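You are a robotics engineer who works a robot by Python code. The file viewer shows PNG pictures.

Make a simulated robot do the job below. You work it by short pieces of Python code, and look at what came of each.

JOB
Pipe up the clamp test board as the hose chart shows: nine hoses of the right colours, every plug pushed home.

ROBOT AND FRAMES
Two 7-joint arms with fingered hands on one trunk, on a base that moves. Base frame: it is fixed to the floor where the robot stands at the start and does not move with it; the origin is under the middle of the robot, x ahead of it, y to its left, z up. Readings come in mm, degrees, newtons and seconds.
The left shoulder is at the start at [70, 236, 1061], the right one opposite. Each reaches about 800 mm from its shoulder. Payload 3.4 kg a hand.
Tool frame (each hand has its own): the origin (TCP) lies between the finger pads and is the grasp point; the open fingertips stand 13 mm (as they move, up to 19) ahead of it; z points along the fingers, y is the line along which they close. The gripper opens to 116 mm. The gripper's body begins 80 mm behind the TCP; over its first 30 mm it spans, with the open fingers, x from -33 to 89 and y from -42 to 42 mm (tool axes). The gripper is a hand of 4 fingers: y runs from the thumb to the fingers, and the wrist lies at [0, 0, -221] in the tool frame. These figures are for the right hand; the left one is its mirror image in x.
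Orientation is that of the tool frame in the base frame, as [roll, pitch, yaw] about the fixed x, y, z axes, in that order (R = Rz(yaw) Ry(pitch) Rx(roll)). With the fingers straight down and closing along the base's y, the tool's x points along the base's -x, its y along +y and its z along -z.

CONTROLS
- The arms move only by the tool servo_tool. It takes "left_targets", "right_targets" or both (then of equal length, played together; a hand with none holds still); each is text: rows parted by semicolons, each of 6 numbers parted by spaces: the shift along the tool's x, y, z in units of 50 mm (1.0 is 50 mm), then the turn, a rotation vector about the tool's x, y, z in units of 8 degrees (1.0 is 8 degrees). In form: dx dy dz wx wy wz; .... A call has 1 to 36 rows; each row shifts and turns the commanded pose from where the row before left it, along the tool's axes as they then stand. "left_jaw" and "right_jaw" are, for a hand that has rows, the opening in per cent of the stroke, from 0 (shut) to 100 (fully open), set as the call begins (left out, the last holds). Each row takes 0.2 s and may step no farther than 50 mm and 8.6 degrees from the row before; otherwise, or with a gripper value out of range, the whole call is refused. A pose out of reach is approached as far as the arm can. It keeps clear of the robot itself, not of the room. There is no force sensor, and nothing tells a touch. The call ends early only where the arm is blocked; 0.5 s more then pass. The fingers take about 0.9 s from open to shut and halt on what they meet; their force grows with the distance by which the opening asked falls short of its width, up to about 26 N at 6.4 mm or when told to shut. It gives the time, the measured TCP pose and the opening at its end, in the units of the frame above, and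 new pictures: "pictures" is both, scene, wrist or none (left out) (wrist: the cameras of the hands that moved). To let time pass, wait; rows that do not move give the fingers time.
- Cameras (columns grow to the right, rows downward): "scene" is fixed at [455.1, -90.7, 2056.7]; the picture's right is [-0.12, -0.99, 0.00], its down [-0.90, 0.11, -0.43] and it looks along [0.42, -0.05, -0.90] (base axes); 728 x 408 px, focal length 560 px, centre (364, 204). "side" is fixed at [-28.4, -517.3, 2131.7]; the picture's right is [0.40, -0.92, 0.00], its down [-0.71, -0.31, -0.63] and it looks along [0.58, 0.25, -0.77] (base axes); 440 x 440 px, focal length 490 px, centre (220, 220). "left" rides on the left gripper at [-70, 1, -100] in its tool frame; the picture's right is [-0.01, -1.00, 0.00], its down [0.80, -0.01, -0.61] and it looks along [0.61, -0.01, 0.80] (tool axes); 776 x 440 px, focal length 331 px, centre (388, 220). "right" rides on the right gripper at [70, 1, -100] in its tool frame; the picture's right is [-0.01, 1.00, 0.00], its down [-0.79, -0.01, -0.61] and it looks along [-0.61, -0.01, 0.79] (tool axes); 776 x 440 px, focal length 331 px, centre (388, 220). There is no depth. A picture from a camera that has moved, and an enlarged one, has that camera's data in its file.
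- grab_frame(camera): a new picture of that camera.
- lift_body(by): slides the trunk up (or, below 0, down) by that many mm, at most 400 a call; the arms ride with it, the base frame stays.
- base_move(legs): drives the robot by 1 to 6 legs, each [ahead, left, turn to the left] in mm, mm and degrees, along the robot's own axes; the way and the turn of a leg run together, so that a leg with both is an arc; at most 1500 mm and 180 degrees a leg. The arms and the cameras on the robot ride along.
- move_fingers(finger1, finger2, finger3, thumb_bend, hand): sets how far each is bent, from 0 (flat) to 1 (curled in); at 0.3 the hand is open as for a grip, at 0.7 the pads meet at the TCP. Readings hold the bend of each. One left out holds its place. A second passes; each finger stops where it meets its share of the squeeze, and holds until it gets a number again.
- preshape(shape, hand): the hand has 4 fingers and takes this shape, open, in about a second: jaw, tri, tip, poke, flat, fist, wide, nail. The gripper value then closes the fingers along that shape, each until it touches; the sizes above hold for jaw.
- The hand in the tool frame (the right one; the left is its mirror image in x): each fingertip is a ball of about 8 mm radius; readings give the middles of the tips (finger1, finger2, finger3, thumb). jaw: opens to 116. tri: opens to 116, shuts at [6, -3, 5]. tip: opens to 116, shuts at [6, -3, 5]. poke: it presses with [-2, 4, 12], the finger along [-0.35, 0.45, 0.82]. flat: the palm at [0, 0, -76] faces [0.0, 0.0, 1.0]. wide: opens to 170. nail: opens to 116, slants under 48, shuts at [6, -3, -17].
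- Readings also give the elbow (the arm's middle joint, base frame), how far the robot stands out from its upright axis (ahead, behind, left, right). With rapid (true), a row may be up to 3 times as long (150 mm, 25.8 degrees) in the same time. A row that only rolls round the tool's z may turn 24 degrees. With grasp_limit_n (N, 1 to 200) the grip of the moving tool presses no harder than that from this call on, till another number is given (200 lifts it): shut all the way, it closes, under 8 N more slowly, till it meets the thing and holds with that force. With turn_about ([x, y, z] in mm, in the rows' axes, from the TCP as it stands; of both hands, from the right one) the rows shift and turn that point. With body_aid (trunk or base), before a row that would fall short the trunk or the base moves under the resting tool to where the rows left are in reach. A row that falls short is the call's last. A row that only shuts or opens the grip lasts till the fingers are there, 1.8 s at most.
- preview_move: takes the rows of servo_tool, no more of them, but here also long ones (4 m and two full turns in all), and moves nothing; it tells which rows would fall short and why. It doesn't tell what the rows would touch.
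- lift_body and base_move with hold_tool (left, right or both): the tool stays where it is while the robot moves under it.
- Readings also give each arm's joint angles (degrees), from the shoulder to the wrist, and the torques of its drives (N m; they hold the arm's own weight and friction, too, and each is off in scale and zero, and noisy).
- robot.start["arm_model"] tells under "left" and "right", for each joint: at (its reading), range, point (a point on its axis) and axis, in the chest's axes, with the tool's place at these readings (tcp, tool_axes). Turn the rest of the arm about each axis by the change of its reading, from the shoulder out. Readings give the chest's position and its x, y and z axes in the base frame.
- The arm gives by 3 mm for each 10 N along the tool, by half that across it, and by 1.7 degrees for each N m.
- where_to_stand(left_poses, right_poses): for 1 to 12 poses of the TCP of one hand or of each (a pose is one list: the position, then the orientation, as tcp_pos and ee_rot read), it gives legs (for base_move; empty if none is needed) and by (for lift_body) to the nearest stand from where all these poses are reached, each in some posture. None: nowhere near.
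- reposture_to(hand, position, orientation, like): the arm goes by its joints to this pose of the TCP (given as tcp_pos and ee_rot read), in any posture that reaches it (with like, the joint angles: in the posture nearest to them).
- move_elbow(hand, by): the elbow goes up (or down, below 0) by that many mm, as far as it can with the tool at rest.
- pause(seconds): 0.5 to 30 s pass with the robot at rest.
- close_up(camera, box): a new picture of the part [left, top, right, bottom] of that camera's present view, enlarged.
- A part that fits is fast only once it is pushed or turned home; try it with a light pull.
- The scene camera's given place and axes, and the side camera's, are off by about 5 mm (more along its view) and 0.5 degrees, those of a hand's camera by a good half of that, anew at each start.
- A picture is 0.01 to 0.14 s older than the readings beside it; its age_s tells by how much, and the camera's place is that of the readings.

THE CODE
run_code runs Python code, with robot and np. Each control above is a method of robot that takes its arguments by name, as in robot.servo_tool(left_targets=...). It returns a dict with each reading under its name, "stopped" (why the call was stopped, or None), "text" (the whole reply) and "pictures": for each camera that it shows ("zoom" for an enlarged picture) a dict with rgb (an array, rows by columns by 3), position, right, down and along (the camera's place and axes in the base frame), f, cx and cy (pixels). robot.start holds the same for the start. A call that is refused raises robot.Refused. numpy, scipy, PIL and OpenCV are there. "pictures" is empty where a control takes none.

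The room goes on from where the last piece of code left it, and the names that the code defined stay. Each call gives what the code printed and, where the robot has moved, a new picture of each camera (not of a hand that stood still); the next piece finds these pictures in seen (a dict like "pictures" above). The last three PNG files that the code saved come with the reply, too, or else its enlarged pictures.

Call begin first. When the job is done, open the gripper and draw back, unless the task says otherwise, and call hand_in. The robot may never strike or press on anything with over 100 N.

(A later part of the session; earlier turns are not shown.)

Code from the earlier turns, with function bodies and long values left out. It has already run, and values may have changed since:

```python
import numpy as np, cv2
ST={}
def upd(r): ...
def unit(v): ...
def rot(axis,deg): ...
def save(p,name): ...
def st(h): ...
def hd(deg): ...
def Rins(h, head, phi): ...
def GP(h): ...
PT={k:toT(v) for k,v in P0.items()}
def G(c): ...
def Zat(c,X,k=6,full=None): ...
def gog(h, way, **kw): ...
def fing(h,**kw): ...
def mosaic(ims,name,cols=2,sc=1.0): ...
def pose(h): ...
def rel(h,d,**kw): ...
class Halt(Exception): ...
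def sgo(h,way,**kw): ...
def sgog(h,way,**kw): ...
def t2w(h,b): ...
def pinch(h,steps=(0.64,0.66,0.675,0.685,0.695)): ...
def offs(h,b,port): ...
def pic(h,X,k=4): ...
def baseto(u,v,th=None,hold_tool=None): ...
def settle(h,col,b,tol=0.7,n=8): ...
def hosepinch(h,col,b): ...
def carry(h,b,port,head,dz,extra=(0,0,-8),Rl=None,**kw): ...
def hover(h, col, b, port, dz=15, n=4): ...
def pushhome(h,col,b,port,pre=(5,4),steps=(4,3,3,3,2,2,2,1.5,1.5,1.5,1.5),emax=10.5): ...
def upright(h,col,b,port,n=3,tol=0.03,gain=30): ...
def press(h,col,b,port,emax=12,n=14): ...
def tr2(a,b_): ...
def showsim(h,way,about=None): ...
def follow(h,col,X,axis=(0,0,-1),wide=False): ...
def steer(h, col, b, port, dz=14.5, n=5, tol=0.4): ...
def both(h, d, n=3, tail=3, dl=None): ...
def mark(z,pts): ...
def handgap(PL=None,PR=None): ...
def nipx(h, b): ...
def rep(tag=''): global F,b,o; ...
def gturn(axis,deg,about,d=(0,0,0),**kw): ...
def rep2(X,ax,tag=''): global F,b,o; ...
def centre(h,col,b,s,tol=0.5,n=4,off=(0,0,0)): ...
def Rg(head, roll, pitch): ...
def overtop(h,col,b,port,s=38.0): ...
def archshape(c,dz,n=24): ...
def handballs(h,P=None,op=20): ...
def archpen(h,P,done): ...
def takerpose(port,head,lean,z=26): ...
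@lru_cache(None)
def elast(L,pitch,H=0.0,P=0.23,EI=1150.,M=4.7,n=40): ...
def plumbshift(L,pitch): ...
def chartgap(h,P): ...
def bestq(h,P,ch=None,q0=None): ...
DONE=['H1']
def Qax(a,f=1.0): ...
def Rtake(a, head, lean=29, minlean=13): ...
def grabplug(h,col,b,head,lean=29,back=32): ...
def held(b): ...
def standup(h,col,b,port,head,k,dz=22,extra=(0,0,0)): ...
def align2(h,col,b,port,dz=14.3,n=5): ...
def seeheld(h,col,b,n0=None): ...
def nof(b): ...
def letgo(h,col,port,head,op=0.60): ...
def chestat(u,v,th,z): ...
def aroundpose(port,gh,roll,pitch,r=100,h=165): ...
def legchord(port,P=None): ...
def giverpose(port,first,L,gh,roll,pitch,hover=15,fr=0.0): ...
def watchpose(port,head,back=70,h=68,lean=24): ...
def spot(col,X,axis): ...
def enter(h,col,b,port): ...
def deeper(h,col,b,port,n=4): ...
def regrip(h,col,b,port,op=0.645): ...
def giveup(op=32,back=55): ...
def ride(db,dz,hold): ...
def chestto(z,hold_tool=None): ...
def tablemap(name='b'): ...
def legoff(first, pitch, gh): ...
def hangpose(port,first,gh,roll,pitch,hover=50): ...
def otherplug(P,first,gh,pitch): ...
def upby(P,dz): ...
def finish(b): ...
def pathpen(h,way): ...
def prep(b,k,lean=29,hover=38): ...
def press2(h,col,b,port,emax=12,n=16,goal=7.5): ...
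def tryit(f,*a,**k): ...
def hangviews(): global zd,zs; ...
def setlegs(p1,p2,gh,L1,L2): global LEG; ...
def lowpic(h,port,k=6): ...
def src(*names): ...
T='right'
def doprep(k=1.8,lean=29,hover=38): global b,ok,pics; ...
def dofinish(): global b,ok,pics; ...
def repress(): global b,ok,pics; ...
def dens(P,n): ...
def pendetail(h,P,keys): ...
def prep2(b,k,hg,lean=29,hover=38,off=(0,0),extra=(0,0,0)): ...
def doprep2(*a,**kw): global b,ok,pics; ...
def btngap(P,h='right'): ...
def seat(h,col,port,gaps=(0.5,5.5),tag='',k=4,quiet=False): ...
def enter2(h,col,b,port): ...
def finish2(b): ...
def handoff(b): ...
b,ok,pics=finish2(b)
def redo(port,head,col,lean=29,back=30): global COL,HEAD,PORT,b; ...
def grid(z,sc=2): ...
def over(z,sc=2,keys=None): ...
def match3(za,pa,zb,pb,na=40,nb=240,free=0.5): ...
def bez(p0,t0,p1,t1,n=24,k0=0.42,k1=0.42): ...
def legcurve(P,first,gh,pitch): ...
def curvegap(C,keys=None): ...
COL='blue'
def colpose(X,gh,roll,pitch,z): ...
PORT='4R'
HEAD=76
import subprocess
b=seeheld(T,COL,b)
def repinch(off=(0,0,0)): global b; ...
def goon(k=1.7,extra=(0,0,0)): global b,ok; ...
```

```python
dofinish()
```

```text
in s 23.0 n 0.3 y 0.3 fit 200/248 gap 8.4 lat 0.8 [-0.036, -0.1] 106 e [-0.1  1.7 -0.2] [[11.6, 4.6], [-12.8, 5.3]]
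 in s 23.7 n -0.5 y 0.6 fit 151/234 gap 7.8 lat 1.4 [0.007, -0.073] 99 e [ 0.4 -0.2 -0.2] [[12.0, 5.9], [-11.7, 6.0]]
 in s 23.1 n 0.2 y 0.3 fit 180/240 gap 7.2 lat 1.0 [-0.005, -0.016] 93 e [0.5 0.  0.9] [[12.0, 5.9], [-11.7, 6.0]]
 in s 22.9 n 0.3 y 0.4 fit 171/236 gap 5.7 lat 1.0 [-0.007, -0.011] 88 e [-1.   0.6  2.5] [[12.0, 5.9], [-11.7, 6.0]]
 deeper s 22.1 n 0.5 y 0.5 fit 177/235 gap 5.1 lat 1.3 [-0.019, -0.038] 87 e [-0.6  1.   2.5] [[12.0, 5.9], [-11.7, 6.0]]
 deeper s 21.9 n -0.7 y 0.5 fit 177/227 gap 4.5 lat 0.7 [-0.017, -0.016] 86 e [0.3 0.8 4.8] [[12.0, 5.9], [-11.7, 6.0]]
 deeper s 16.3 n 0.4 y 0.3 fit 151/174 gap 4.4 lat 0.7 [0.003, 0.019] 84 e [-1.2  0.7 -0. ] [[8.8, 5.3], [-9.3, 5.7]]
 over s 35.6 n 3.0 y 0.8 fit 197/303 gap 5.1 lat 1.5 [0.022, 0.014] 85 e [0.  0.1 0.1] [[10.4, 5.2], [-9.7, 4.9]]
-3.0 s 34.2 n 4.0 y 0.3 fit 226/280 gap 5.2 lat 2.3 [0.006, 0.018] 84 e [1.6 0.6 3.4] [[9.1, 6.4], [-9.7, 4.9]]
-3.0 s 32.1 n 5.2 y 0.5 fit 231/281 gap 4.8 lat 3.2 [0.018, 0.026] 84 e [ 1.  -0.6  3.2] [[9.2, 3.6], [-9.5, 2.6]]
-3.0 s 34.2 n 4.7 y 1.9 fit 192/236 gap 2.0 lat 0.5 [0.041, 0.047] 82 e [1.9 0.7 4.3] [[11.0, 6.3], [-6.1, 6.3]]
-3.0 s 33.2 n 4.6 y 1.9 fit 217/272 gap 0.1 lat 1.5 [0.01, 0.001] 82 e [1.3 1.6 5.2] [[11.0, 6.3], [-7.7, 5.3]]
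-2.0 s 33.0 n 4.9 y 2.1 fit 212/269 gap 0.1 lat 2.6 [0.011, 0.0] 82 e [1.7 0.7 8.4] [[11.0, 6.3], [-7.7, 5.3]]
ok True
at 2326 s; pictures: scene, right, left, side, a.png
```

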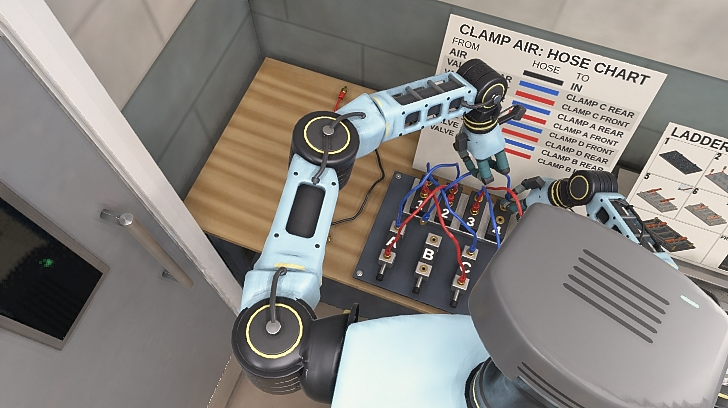

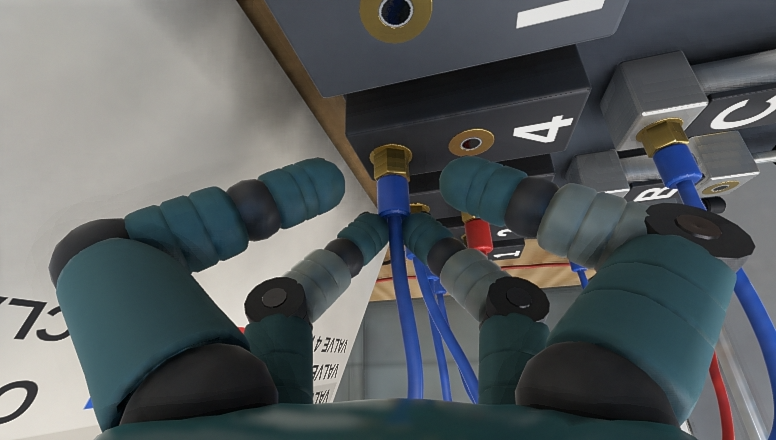

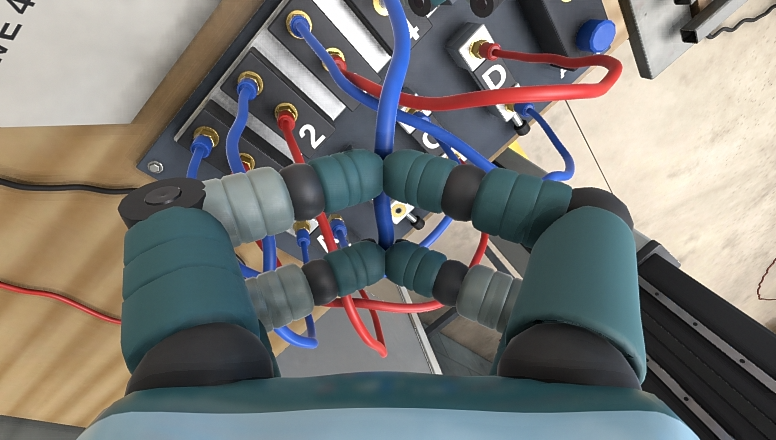

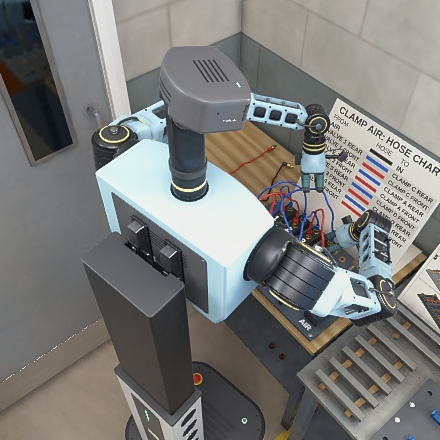

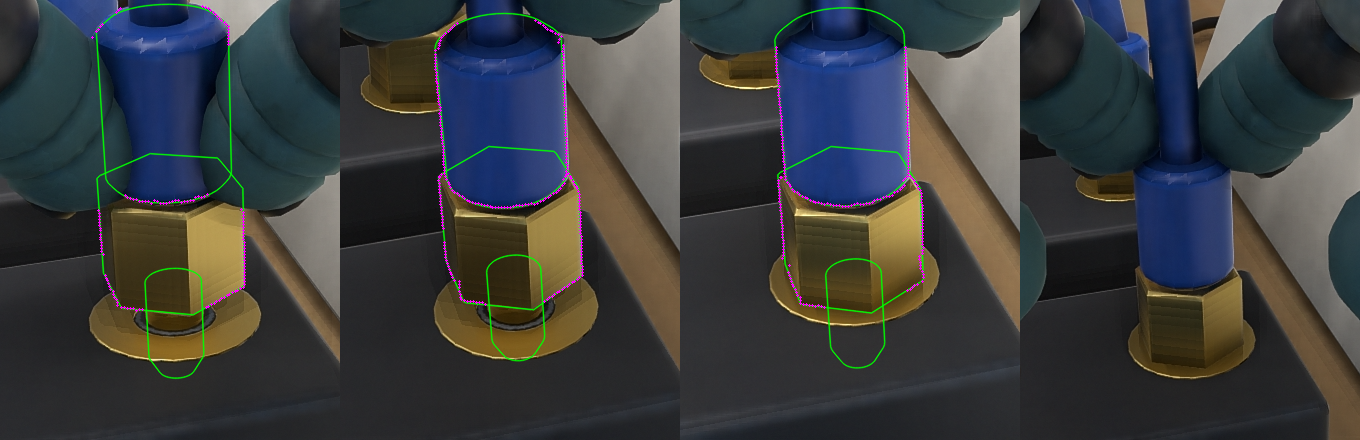

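```python
b=letgo(T,COL,PORT,HEAD); p0=b['pic']
sgo('right',[watchpose(PORT,78,70,60,28)],step=10)
mosaic([p0,lowpic('right','4R')],'a')
print(DONE,legchord('4R'))
for gh in (-58,-50,-42):
    for roll in (5,15):
        for pitch in (14,20):
            PL=hangpose('BR',False,gh,roll,pitch,36);PL2=(PL[0]-hd(gh)*15+[0,0,-20],PL[1]);a=archpen('left',PL,DONE);a2=archpen('left',PL2,DONE)
            print(gh,roll,pitch,PL[0].round().tolist(),list(a.values()),list(a2.values()),'leg',curvegap(legcurve(PL,False,gh,pitch))[:2],round(legchord('4R',PL)),handgap(PL2,takerpose('BR',0,29,40))[0])
PL=hangpose('BR',False,-50,10,18,36)
for bs in ((499,15,10),(490,60,10),(490,85,10),(470,70,10),(490,60,20),(490,60,0),(470,85,20)):
    ch=chestat(*bs,1420);print(bs,bestq('left',PL,ch),bestq('right',takerpose('BR',0,29),ch),bestq('right',watchpose('BR',0,110,80),ch)[0])
```

```text
free s 37.0 n 3.3 y 0.1 fit 207/291 gap -0.1 lat 1.3 [-0.004, -0.0] 81 e [ 0.   0.7 -0.8] [[23.1, 3.7], [-22.9, 4.8]]
4R elev 29.7 px/mm 8.8
['H1', 'H2', 'H3', 'H4', 'H6', 'H5'] 195.2305072492886
-58 5 14 [983.0, 46.0, 1092.0] [64, 70, 58, 68, 4, 17] [39, 48, 40, 44, 7, 6] leg [6, 32] 182 68.0
-58 5 20 [981.0, 51.0, 1099.0] [62, 65, 55, 64, 15, 22] [38, 44, 36, 40, 16, 14] leg [4, 29] 192 59.0
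-58 15 14 [981.0, 45.0, 1093.0] [64, 70, 52, 64, 6, 19] [40, 49, 35, 39, 6, 8] leg [6, 32] 182 69.0
-58 15 20 [979.0, 50.0, 1100.0] [61, 65, 49, 61, 16, 24] [38, 44, 31, 36, 16, 16] leg [4, 29] 192 60.0
-50 5 14 [996.0, 54.0, 1092.0] [64, 68, 48, 63, 6, 21] [42, 47, 30, 39, 5, 8] leg [10, 34] 178 73.0
-50 5 20 [993.0, 59.0, 1099.0] [61, 63, 46, 60, 16, 25] [38, 41, 27, 35, 14, 15] leg [7, 31] 188 67.0
-50 15 14 [995.0, 53.0, 1093.0] [63, 67, 41, 59, 9, 23] [41, 47, 23, 34, 6, 10] leg [10, 34] 178 73.0
-50 15 20 [992.0, 58.0, 1100.0] [60, 63, 39, 56, 18, 27] [37, 42, 21, 31, 15, 17] leg [7, 31] 188 67.0
-42 5 14 [1008.0, 64.0, 1092.0] [62, 65, 39, 57, 15, 26] [39, 44, 20, 33, 3, 9] leg [13, 36] 176 77.0
-42 5 20 [1005.0, 68.0, 1099.0] [59, 61, 38, 54, 23, 30] [36, 39, 18, 31, 15, 15] leg [10, 32] 187 68.0
-42 15 14 [1007.0, 62.0, 1093.0] [61, 64, 31, 54, 18, 28] [38, 44, 13, 30, 8, 14] leg [13, 36] 176 77.0
-42 15 20 [1003.0, 66.0, 1100.0] [58, 60, 30, 52, 25, 32] [35, 39, 11, 28, 20, 20] leg [10, 32] 187 71.0
(499, 15, 10) (39, [76, 16, -92, 79, -92, 64, -91], [778.0, 357.0, 1353.0]) (21, [31, -1, -79, 70, 1, -77, -3], [747.0, -143.0, 1188.0]) 19
(490, 60, 10) (30, [76, 7, -92, 70, -92, 64, -90], [782.0, 360.0, 1353.0]) (28, [21, 5, -67, 80, -7, -77, -12], [711.0, -138.0, 1168.0]) 22
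(490, 85, 10) (25, [76, 3, -92, 67, -93, 64, -89], [785.0, 363.0, 1352.0]) (31, [15, 8, -61, 85, -11, -76, -17], [689.0, -132.0, 1159.0]) 22
(470, 70, 10) (24, [76, 2, -91, 61, -90, 64, -95], [766.0, 344.0, 1353.0]) (29, [22, 6, -65, 79, -5, -75, -14], [698.0, -133.0, 1170.0]) 22
(490, 60, 20) (11, [75, -11, -91, 51, -90, 66, -102], [743.0, 319.0, 1351.0]) (32, [9, 10, -52, 89, -15, -78, -16], [703.0, -138.0, 1152.0]) 19
(490, 60, 0) (47, [76, 24, -92, 85, -96, 62, -82], [815.0, 385.0, 1355.0]) (19, [31, -3, -80, 69, 1, -73, -10], [707.0, -131.0, 1189.0]) 21
(470, 85, 20) (0, [75, -23, -90, 32, -88, 67, -110], [721.0, 288.0, 1356.0]) (37, [12, 16, -54, 92, -9, -77, -14], [705.0, -138.0, 1160.0]) 19
at 2333 s; pictures: scene, right, side, a.png
```

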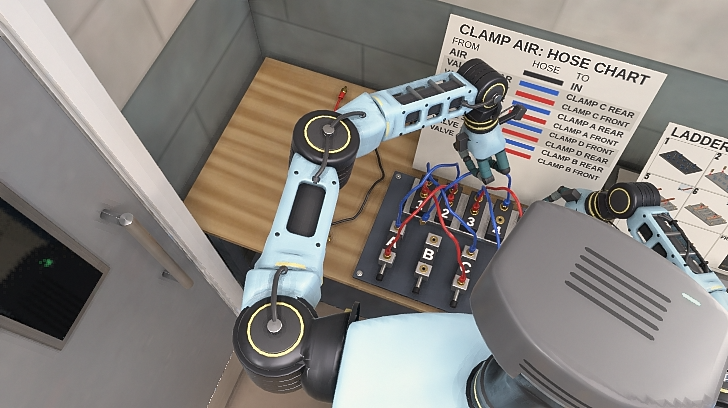

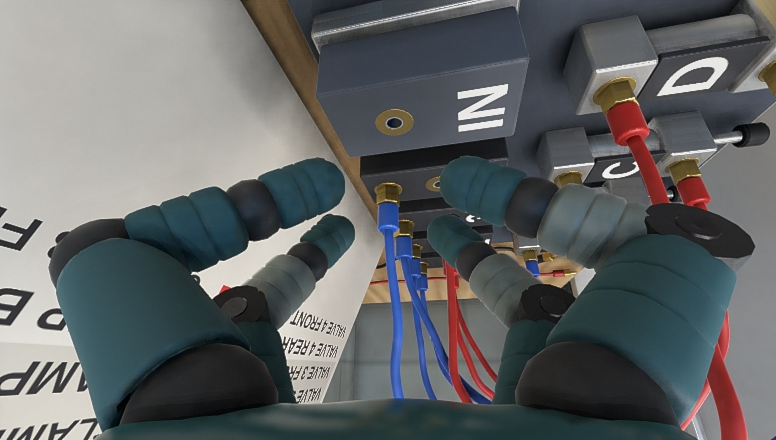

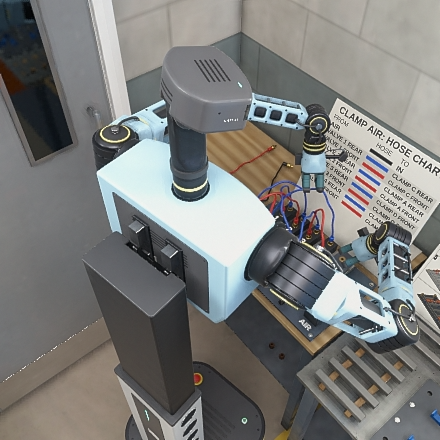

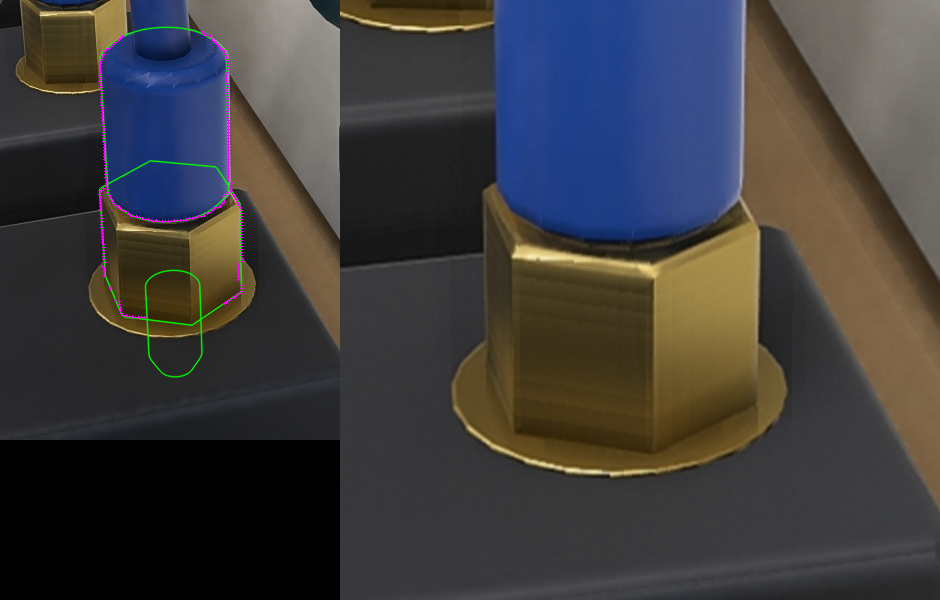

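```python
PORT='BR';GH=-45;HEAD=-2
PL=hangpose(PORT,False,GH,12,18,40);print(PL[0],legchord('4R',PL),pathpen('left',[PL]));showsim('left',[PL])
sgo('right',[(np.array([1005,-135,1020]),Rins('right',66,24))],step=15)
sgo('left',[PL],step=5,astep=2)
baseto(482,50,None,hold_tool='both');print(pose('left')[0],legchord('4R'))
W=watchpose(PORT,HEAD,70,66,27)
way=[(np.array([880,-135,1005]),Rins('right',45,20)),(np.array([780,-55,985]),Rins('right',20,18)),(np.array([768,60,980]),Rins('right',5,18)),(np.array([785,146,972]),Rins('right',0,22)),W]
showsim('right',way);print(pathpen('right',way),handgap(PR=W),[btngap(w)[0] for w in way])
X=np.array([985,80,1030.]);zs=Zat('scene',X,3);zd=Zat('side',X,4);mosaic([zs,zd],'b')
```

```text
[1000.8   61.8 1101.2] 187.4010605536107 [22]
left q [83, 17, -101, 78, -83, 57, -89] margin 35 err 0 elb [ 785.  358. 1384.] wr [ 986.  142. 1307.] | every row is in reach
base [481.6  53.2] 9.8 chest z 1422.0
[1000.1   61.6 1101.6] 187.9089530838652
right q [9, 0, -61, 91, -18, -87, -17] margin 9 err 0 elb [ 644. -136. 1154.] wr [ 744.  152. 1154.] | every row is in reach
[64, 55, 58, 58, 18] (127.0, 15, 9) [79.5, 80.5, 154.9, 213.6, 192.8]
at 2340 s; pictures: scene, right, left, side, b.png
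```

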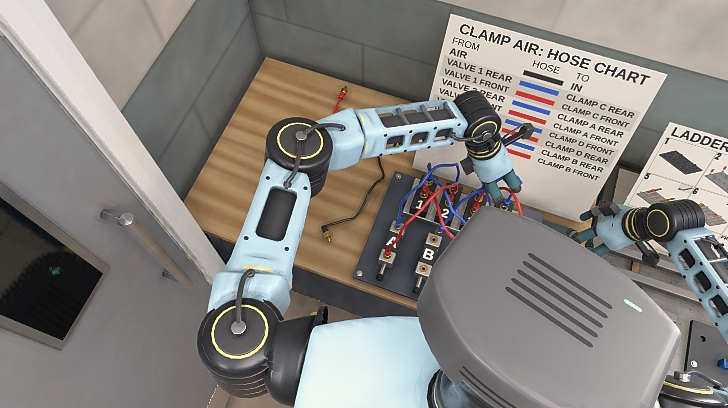

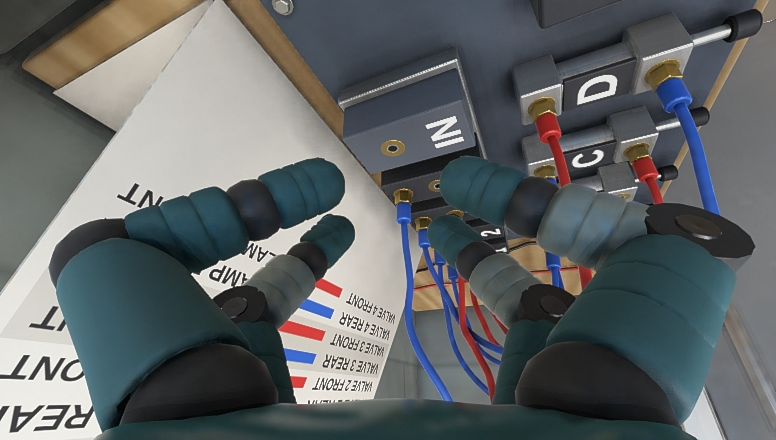

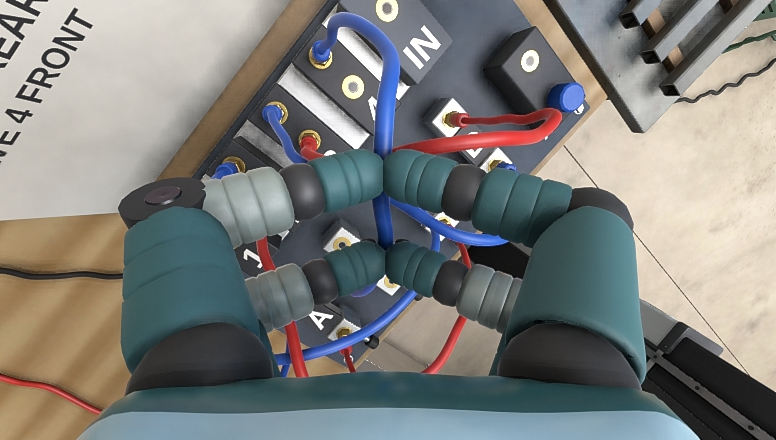

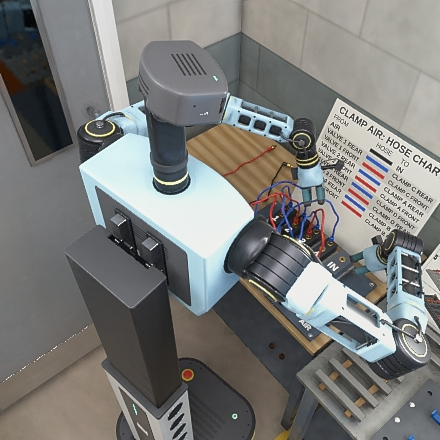

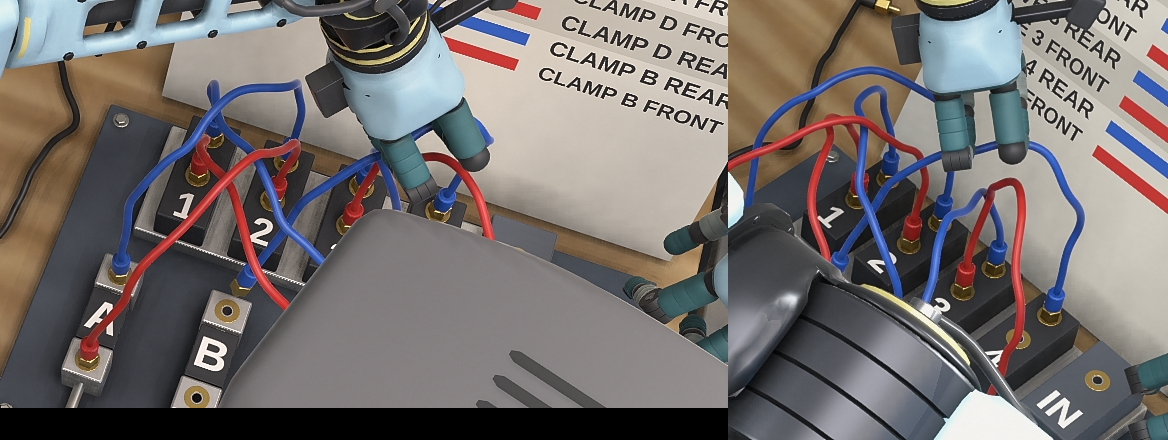

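```python
sgo('right',way[:4],step=18,astep=4); st('right'); i1=G('right')
sgo('right',[W],step=10); st('right')
b=spot(COL,PT[PORT]+[0,0,40],legoff(False,18,GH)[1]); print(b['txt']); mosaic([b['pic'],pic(T,PT[PORT]+[0,0,60],1.6)],'a'); save(i1,'b')
```

```text
right p [782.6 146.3 972.5] z [0.37, 0.0, -0.93] x [-0.93, -0.0, -0.37] q [3, 2, -64, 102, -18, -94, -18] elb [ 614.6 -151.2 1145.6] w 28.1
right p [844.6 147.6 956.6] z [0.45, -0.02, -0.89] x [-0.89, 0.03, -0.45] q [8, 1, -61, 92, -18, -88, -17] elb [ 641.9 -138.3 1150.2] w 28.1
  settled amp 0.4 after 0 s 8.2 n -72.5 y -2.7 phi 38.0 yaw 9.8 fit 183/222 sc 0.76
  plug at [-0.6 -2.  43.7] [-0.183, 0.176, -0.967] tilt 14.7
s 8.2 n -72.5 y -2.7 phi 38.0 yaw 9.8 fit 183/222 sc 0.76
at 2350 s; pictures: scene, right, side, a.png, b.png
```

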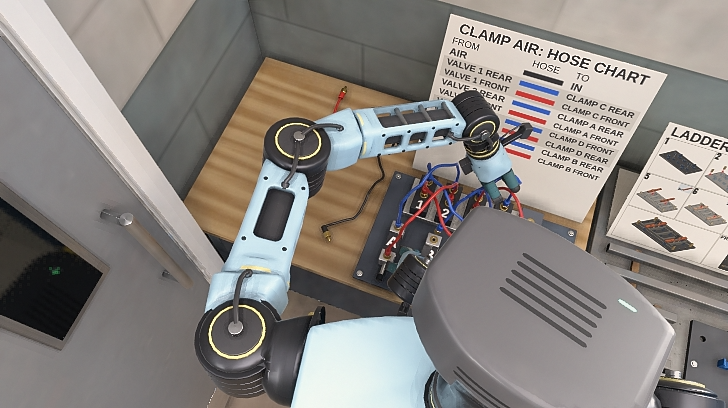

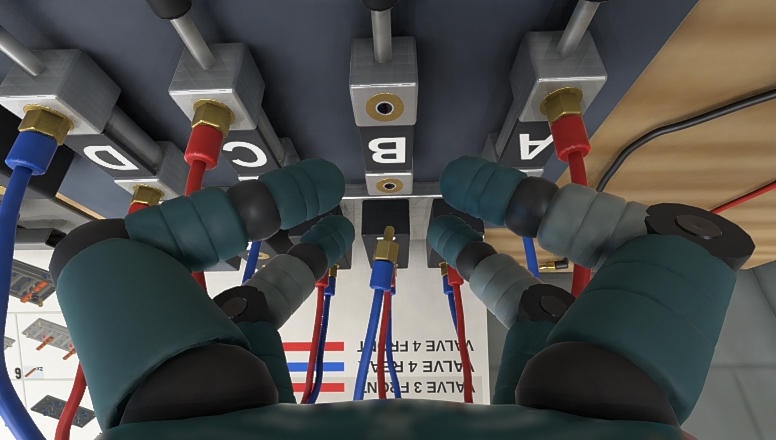

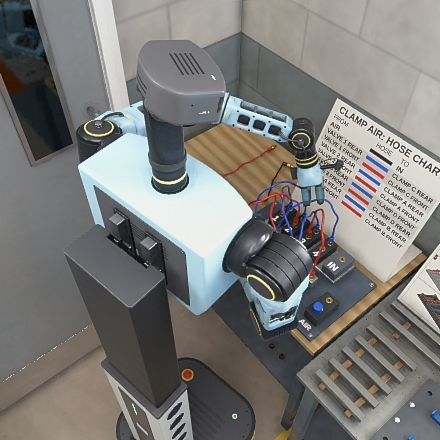

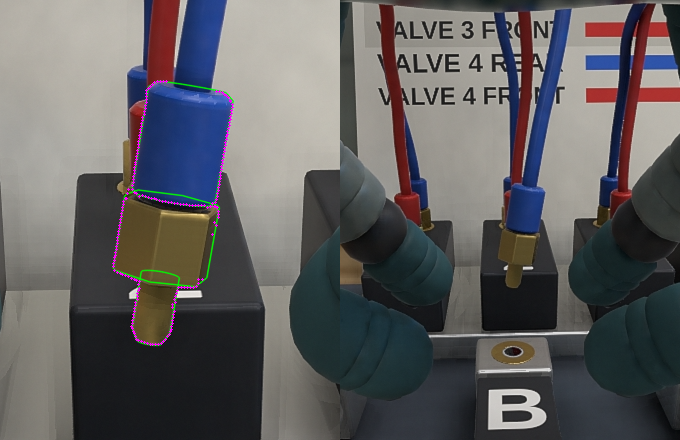

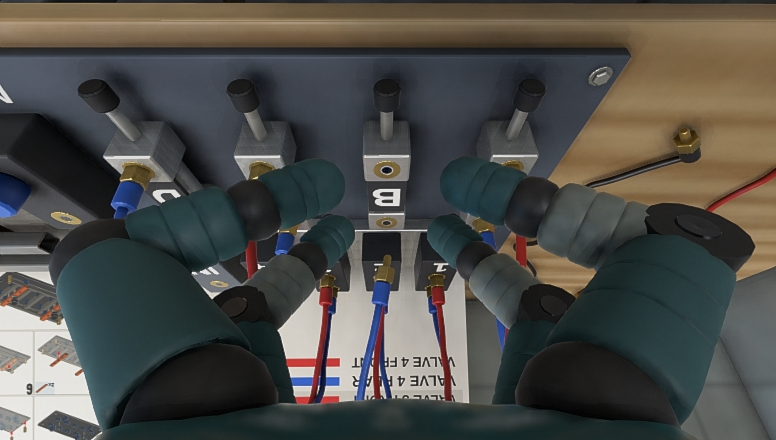

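```python
o,F=t2w(T,b);a=F[:,2];g=PT[PORT]+[0,0,35]-a*21
for head in (-8,-2,4):
  for lean in (19,23,27):
    for lat in (0,4,10):
        R=rot(hd(head),lat)@Rins('right',head,lean);P=(g-R@GP('right'),R);d=archpen('right',P,DONE)
        print(head,lean,lat,np.round(R[:,2],2).tolist(),[d[k] for k in ('H1','H2','H3','H4')],handgap(PR=P)[0])
```

```text
-8 19 0 [0.32, -0.05, -0.95] [13, -6, 21, 5] 50.0
-8 19 4 [0.33, 0.02, -0.94] [11, -12, 24, 9] 51.0
-8 19 10 [0.35, 0.12, -0.93] [10, -14, 28, 15] 49.0
-8 23 0 [0.39, -0.05, -0.92] [18, -1, 21, 3] 66.0
-8 23 4 [0.4, 0.01, -0.92] [17, -5, 23, 7] 67.0
-8 23 10 [0.41, 0.1, -0.91] [15, -10, 28, 14] 63.0
-8 27 0 [0.45, -0.06, -0.89] [20, 0, 20, 2] 81.0
-8 27 4 [0.46, -0.0, -0.89] [18, 0, 23, 6] 79.0
-8 27 10 [0.47, 0.09, -0.88] [17, -4, 28, 13] 72.0
-2 19 0 [0.33, -0.01, -0.95] [10, -7, 22, 5] 50.0
-2 19 4 [0.33, 0.05, -0.94] [9, -13, 25, 10] 50.0
-2 19 10 [0.33, 0.15, -0.93] [7, -14, 30, 17] 42.0
-2 23 0 [0.39, -0.01, -0.92] [14, -2, 23, 5] 66.0
-2 23 4 [0.39, 0.05, -0.92] [13, -7, 25, 9] 64.0
-2 23 10 [0.4, 0.15, -0.91] [10, -12, 30, 17] 55.0
-2 27 0 [0.45, -0.02, -0.89] [15, -2, 23, 5] 81.0
-2 27 4 [0.46, 0.05, -0.89] [14, -2, 26, 10] 76.0
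-2 27 10 [0.46, 0.14, -0.88] [12, -7, 30, 17] 69.0
4 19 0 [0.32, 0.02, -0.95] [6, -9, 25, 7] 49.0
4 19 4 [0.32, 0.09, -0.94] [4, -15, 28, 12] 45.0
4 19 10 [0.31, 0.19, -0.93] [2, -16, 32, 20] 34.0
4 23 0 [0.39, 0.03, -0.92] [10, -3, 26, 8] 65.0
4 23 4 [0.39, 0.09, -0.92] [9, -9, 29, 13] 58.0
4 23 10 [0.38, 0.19, -0.91] [7, -13, 33, 20] 47.0
4 27 0 [0.45, 0.03, -0.89] [12, 1, 27, 10] 77.0
4 27 4 [0.45, 0.09, -0.89] [10, -3, 30, 14] 70.0
4 27 10 [0.44, 0.19, -0.88] [8, -10, 34, 20] 61.0
at 2350 s; pictures: none, as the robot has not moved
```

```python
def grabR(h,col,b,R,back=30):
    o,F=t2w(h,b);a=F[:,2];g=o-a*21;hv=unit([R[0,2],R[1,2],0])
    P=(g-R@GP(h),R);hg=handgap(PR=P);print('  handgap',hg,'arches',archpen(h,P,DONE))
    if hg[0]<6: raise Halt('hands too near')
    sgog(h,[(g-hv*back,R)],step=10,astep=4,tail=2)
    b=follow(h,col,o,a,wide=True);b=settle(h,col,b);o,F=t2w(h,b);g=o-F[:,2]*21
    if b['n']<130: raise Halt('poor fit '+b['txt'])
    gog(h,[(g-hv*4,R)],step=7,K=0.3,tail=2)
    b=follow(h,col,o,F[:,2]);b=settle(h,col,b);b=centre(h,col,b,23.0)
    if b['n']<150: raise Halt('poor fit '+b['txt'])
    ST['n0']=nof(b);pics=[b['pic']];pinch(h,(0.65,0.665,0.678));upd(robot.pause(seconds=1.2));b=seeheld(h,col,b);print('  pinched',b['txt'],t2w(h,b)[1][:,2].round(3).tolist())
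    return b,pics+[b['pic']]
def hoverto(b,hover=36,off=(0,0)):
    tg=PT[PORT]+[off[0],off[1],hover];o,F=t2w(T,b);d=tg-o
    if np.linalg.norm(d)>4:
        rel('left',d,step=5,tail=3);b=follow(T,COL,o+d,F[:,2],wide=True);b=settle(T,COL,b);o,F=t2w(T,b);print('  now at',o-PT[PORT],F[:,2].round(3).tolist())
    return b
HEAD=-4
b=hoverto(b,35,(-4,1));print(legchord('4R'))
try:
    b,pics=grabR(T,COL,b,rot(hd(HEAD),3)@Rins('right',HEAD,24));mosaic(pics+[pic(T,PT[PORT]+[0,0,50],1.6)],'a',3)
except Halt as e: print('HALT',e);save(pic(T,PT[PORT]+[0,0,50],1.6),'a')
```

```text
settled amp 0.4 after 0 s 17.9 n -70.3 y -3.0 phi 37.6 yaw 10.0 fit 188/239 sc 0.79
  now at [-4.3 -0.4 35.1] [-0.177, 0.18, -0.968]
181.21264997984773
  handgap (68.0, 9, 6) arches {'H1': 16, 'H2': -5, 'H3': 26, 'H4': 8, 'H6': 92, 'H5': 65}
  settled amp 0.6 after 0 s 16.4 n -29.8 y 3.4 phi 34.6 yaw 6.7 fit 228/291 sc 0.80
  settled amp 0.2 after 0 s 20.4 n -4.0 y 1.0 phi 31.9 yaw 6.4 fit 276/331 sc 0.79
  centred s 22.9 n 0.8 y 0.5 phi 32.0 yaw 6.4 fit 274/336 sc 0.74
tips [[-19.5, 12.8, 5.6], [-18.1, -13.2, 4.5]]
  pinched s 22.8 n 0.7 y 0.6 phi 32.4 yaw 1.3 fit 225/283 [-0.141, 0.086, -0.986]
at 2365 s; pictures: scene, right, left, side, a.png
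```

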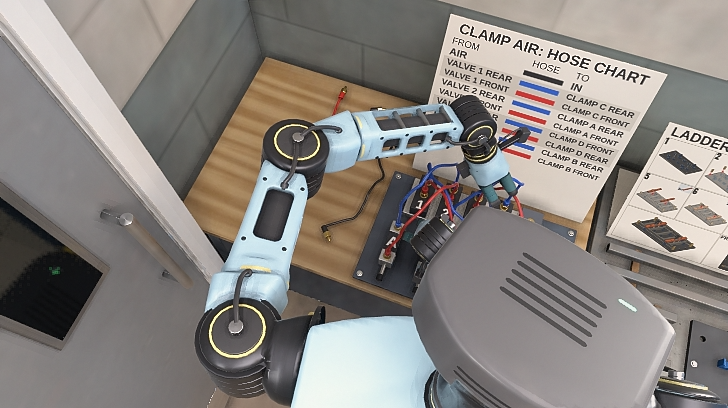

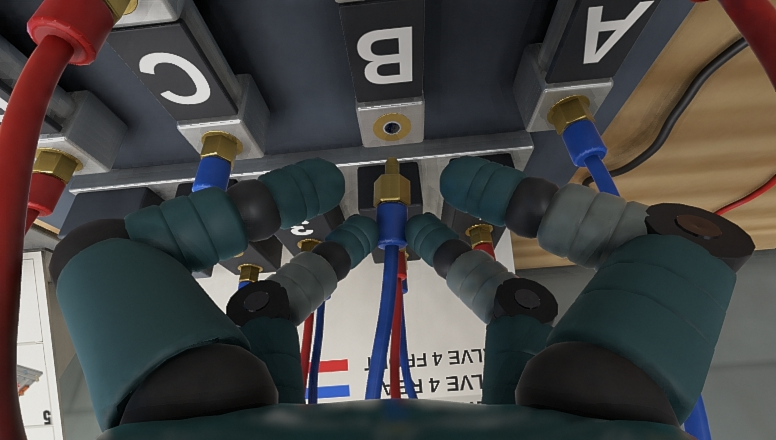

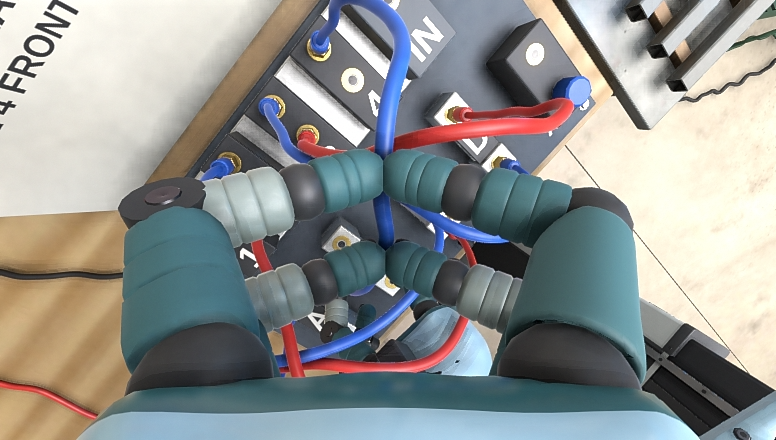

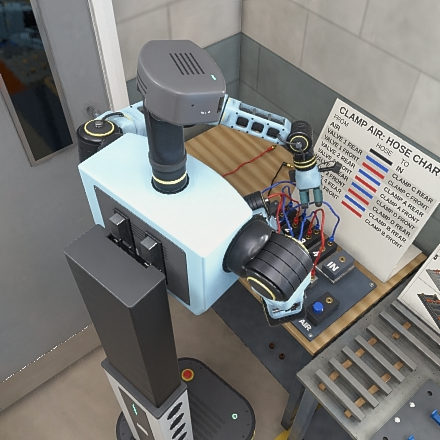

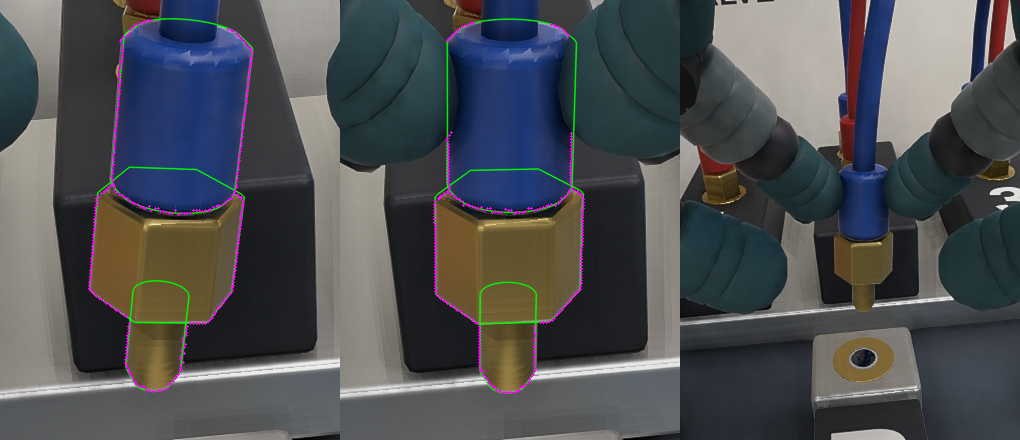

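```python
goon(1.5,(-1,7,2)); print(legchord('4R'),archpen('left',pose('left'),DONE))
```

```text
shift [-12.2   7.4   4. ] handgap (71.0, 17, 9) arches {'H1': 25, 'H2': 3, 'H3': 21, 'H4': 8, 'H6': 92, 'H5': 78}
  stood s 22.9 n 0.7 y 0.7 phi 32.8 yaw 0.8 fit 223/283 [-0.005, -0.01, -1.0]
   s 22.9 n 0.6 y 0.7 phi 32.9 yaw 0.8 fit 221/284 | tip [-0.6  0.1 10. ] axis [-0.007, -0.01] 119
   s 22.8 n 0.7 y 0.7 phi 32.9 yaw 0.5 fit 215/287 | tip [-0.2 -0.3  3.9] axis [-0.01, -0.014] 90
ok True
180.03106805498257 {'H1': 30, 'H2': 33, 'H3': 15, 'H4': 26, 'H6': 25, 'H5': 26}
at 2368 s; pictures: scene, right, left, side, a.png
```

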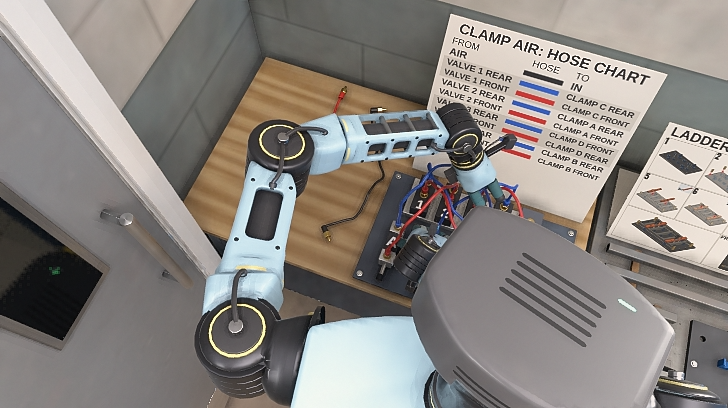

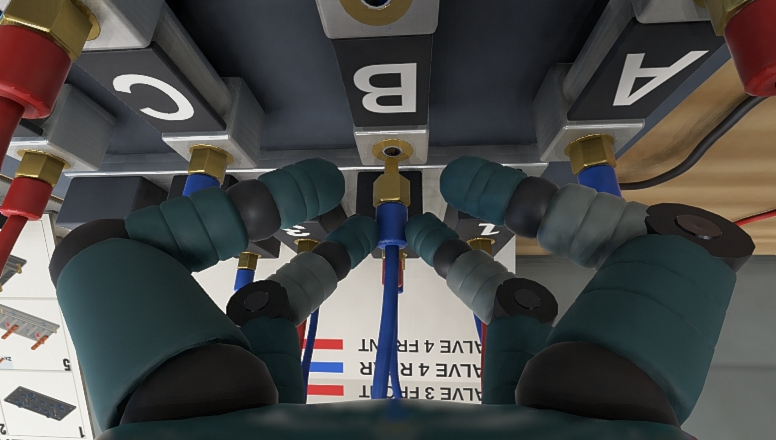

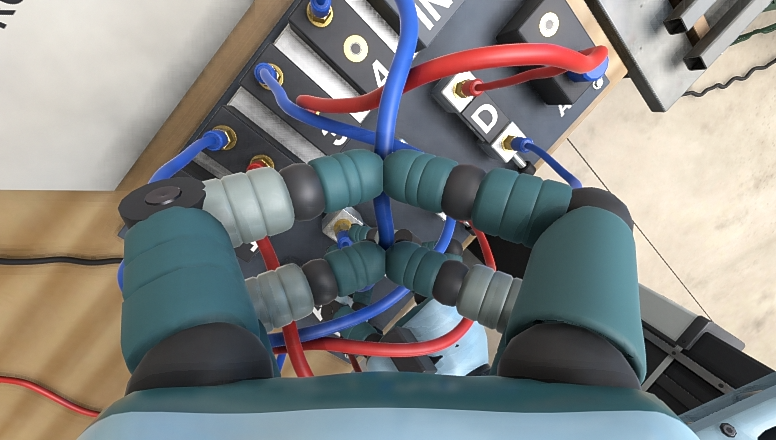

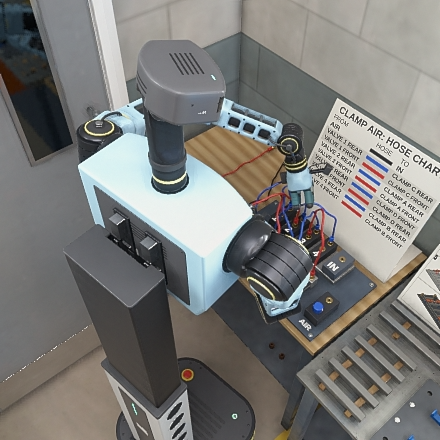

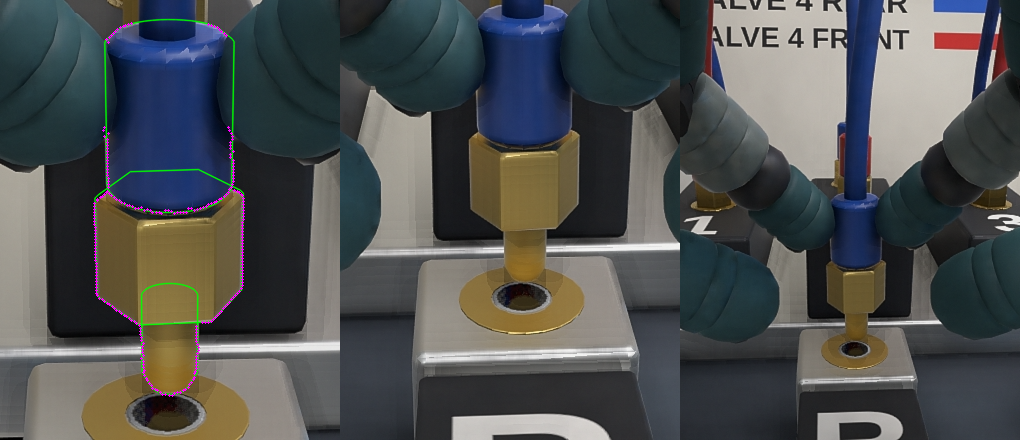

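```python
def finish3(b):
    sh,tp,a,q,c=offs(T,b,PORT);both(T,[-tp[0]*.4,-tp[1]*.4,-(tp[2]+2.0)],4);b=seat(T,COL,PORT,(9.3,10.7),tag=' in')
    if b['sh'][2]>10.6 or np.hypot(*b['aw'][:2])>0.17: return b,False,[b['pic'],pic(T,PT[PORT]+[0,0,15],3)]
    if np.hypot(*b['aw'][:2])>0.05:
        both(T,np.r_[b['aw'][:2]*13,-1.2],2,dl=[0,0,-0.8]);b=seat(T,COL,PORT,(8.3,),tag=' in')
    fing(T,finger2=0.69,finger3=0.69);b=seat(T,COL,PORT,(b['sh'][2],),tag=' tight')
    return finish2(b)
def dofinish():
    global b,ok,pics
    b,ok,pics=finish3(b); print('ok',ok); mosaic(pics,'a',4)
dofinish()
```

```text
in s 22.4 n 0.6 y 0.7 fit 184/238 gap 8.8 lat 3.6 [-0.096, 0.008] 83 e [-1.   0.1  1.1] [[12.8, 5.6], [-12.8, 3.8]]
 in s 22.2 n 0.2 y 0.7 fit 183/246 gap 8.3 lat 2.7 [-0.047, -0.004] 82 e [-1.1  0.8  0.5] [[12.8, 5.6], [-12.8, 3.8]]
 tight s 22.1 n -1.7 y 0.4 fit 179/243 gap 7.5 lat 2.1 [-0.095, 0.017] 84 e [-1.1  0.8  0.5] [[12.8, 5.6], [-11.7, 5.2]]
 in s 20.8 n -5.2 y 0.2 fit 160/209 gap 7.2 lat 0.3 [-0.122, 0.019] 79 e [-0.4 -1.   0.3] [[10.4, 7.5], [-11.9, 6.9]]
 in s 20.8 n -4.3 y 0.3 fit 172/212 gap 7.6 lat 0.4 [-0.038, 0.013] 75 e [-0.6 -0.6  0.1] [[11.6, 5.7], [-11.9, 5.8]]
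 in s 18.7 n -2.9 y 0.7 fit 183/235 gap 6.7 lat 0.7 [0.007, -0.008] 76 e [-0.7 -1.1 -0.9] [[12.5, 4.2], [-10.7, 3.7]]
 in s 17.6 n -3.9 y -0.0 fit 162/209 gap 6.0 lat 2.5 [-0.078, -0.008] 73 e [-1.5  0.3  1.2] [[10.4, 6.3], [-11.7, 6.3]]
 over s 34.4 n 2.8 y 0.2 fit 217/296 gap 6.2 lat 2.2 [-0.012, 0.006] 64 e [-0.2  0.2  0.6] [[10.1, 4.9], [-9.8, 5.7]]
-3.0 s 33.7 n 2.8 y 0.2 fit 220/292 gap 5.7 lat 2.4 [-0.008, 0.007] 63 e [-0.1  0.5  3.4] [[10.1, 4.9], [-9.8, 5.7]]
-3.0 s 33.3 n 3.0 y 0.1 fit 215/288 gap 4.8 lat 2.1 [-0.014, -0.011] 59 e [0.9 2.  5. ] [[10.1, 4.9], [-9.8, 5.7]]
-2.0 s 33.4 n 3.0 y -1.3 fit 190/280 gap 4.5 lat 1.6 [0.017, 0.007] 55 e [-0.4  1.9  5.9] [[9.3, 6.1], [-10.1, 6.1]]
-2.0 s 30.3 n 7.3 y 1.5 fit 180/253 gap 2.3 lat 0.7 [0.143, -0.031] 46 e [1.3 0.2 3.7] [[11.2, 4.3], [-8.5, 4.6]]
 0.0 s 32.8 n 4.3 y 0.6 fit 201/261 gap 1.1 lat 0.3 [0.046, -0.01] 48 e [0.2 1.  3.4] [[10.1, 4.0], [-8.3, 4.1]]
-3.0 s 34.0 n 3.1 y -0.8 fit 205/255 gap 0.8 lat 0.6 [0.019, -0.0] 48 e [-0.7  1.4  7.4] [[9.1, 6.3], [-9.9, 5.8]]
-1.5 s 34.0 n 3.0 y -0.5 fit 194/255 gap 2.7 lat 0.7 [0.033, 0.002] 0 e [-1.6  1.2 10.3] [[9.1, 6.3], [-10.4, 6.9]]
-2.0 s 31.3 n 4.5 y 0.1 fit 196/250 gap 0.9 lat 1.0 [0.055, -0.006] 47 e [-1.4  1.4  8.9] [[9.4, 5.1], [-9.9, 5.2]]
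-1.5 s 32.5 n 3.4 y -0.4 fit 184/262 gap 2.2 lat 0.7 [-0.002, 0.004] 0 e [-0.7  1.2 11.8] [[10.2, 6.2], [-10.2, 6.0]]
-2.0 s 32.4 n 4.0 y -0.2 fit 185/241 gap 1.3 lat 0.4 [0.083, 0.003] 46 e [-2.   0.8 14.6] [[10.2, 6.2], [-10.2, 6.0]]
ok False
at 2395 s; pictures: scene, right, left, side, a.png
```

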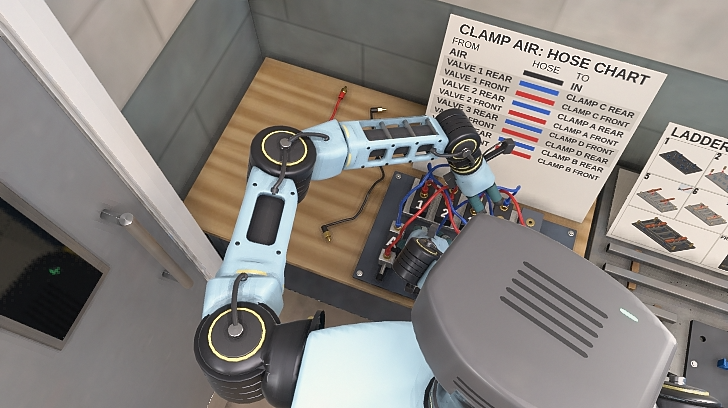

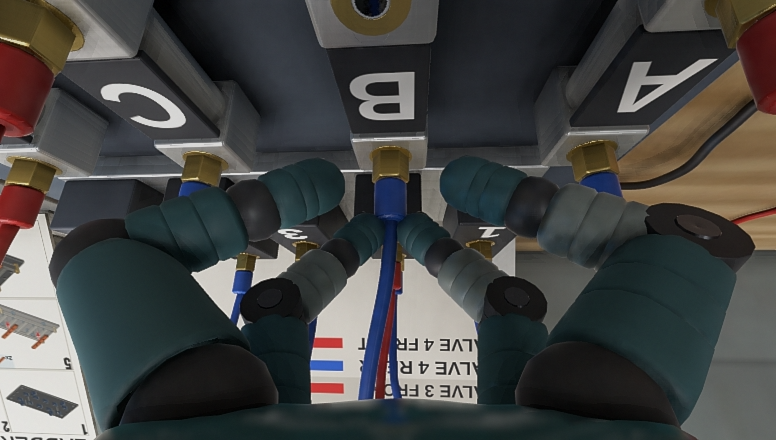

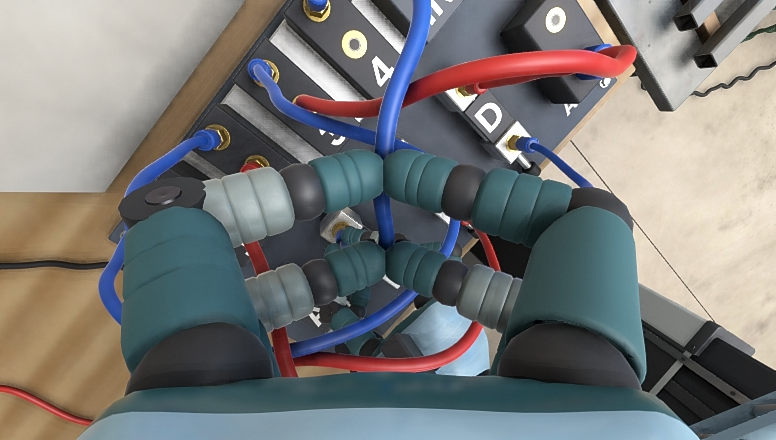

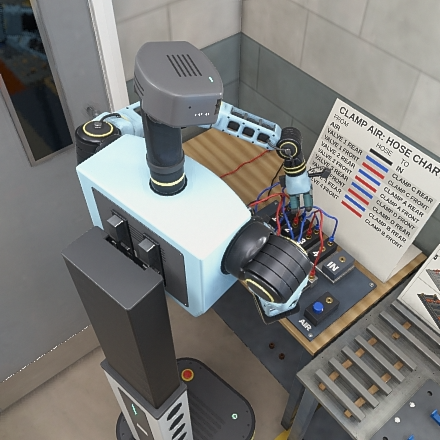

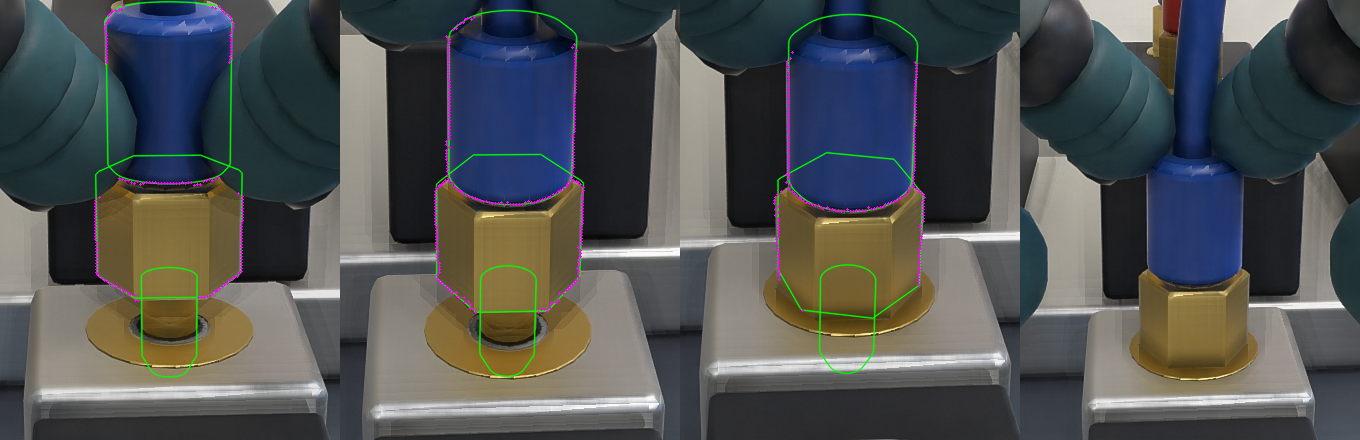

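```python
b=letgo(T,COL,PORT,HEAD); p0=b['pic']
W=watchpose(PORT,-3,60,56,30);print(archpen('right',W,DONE));sgo('right',[W],step=8); l=lowpic('right',PORT)
mosaic([p0,l],'a',2)
```

```text
free s 37.0 n 4.6 y -0.4 fit 219/288 gap 0.6 lat 1.6 [0.004, 0.027] 50 e [0.2 0.  1.6] [[22.3, 6.0], [-23.2, 3.4]]
{'H1': 70, 'H2': 14, 'H3': 66, 'H4': 13, 'H6': 137, 'H5': 85}
BR elev 28.5 px/mm 9.3
at 2402 s; pictures: scene, right, side, a.png
```

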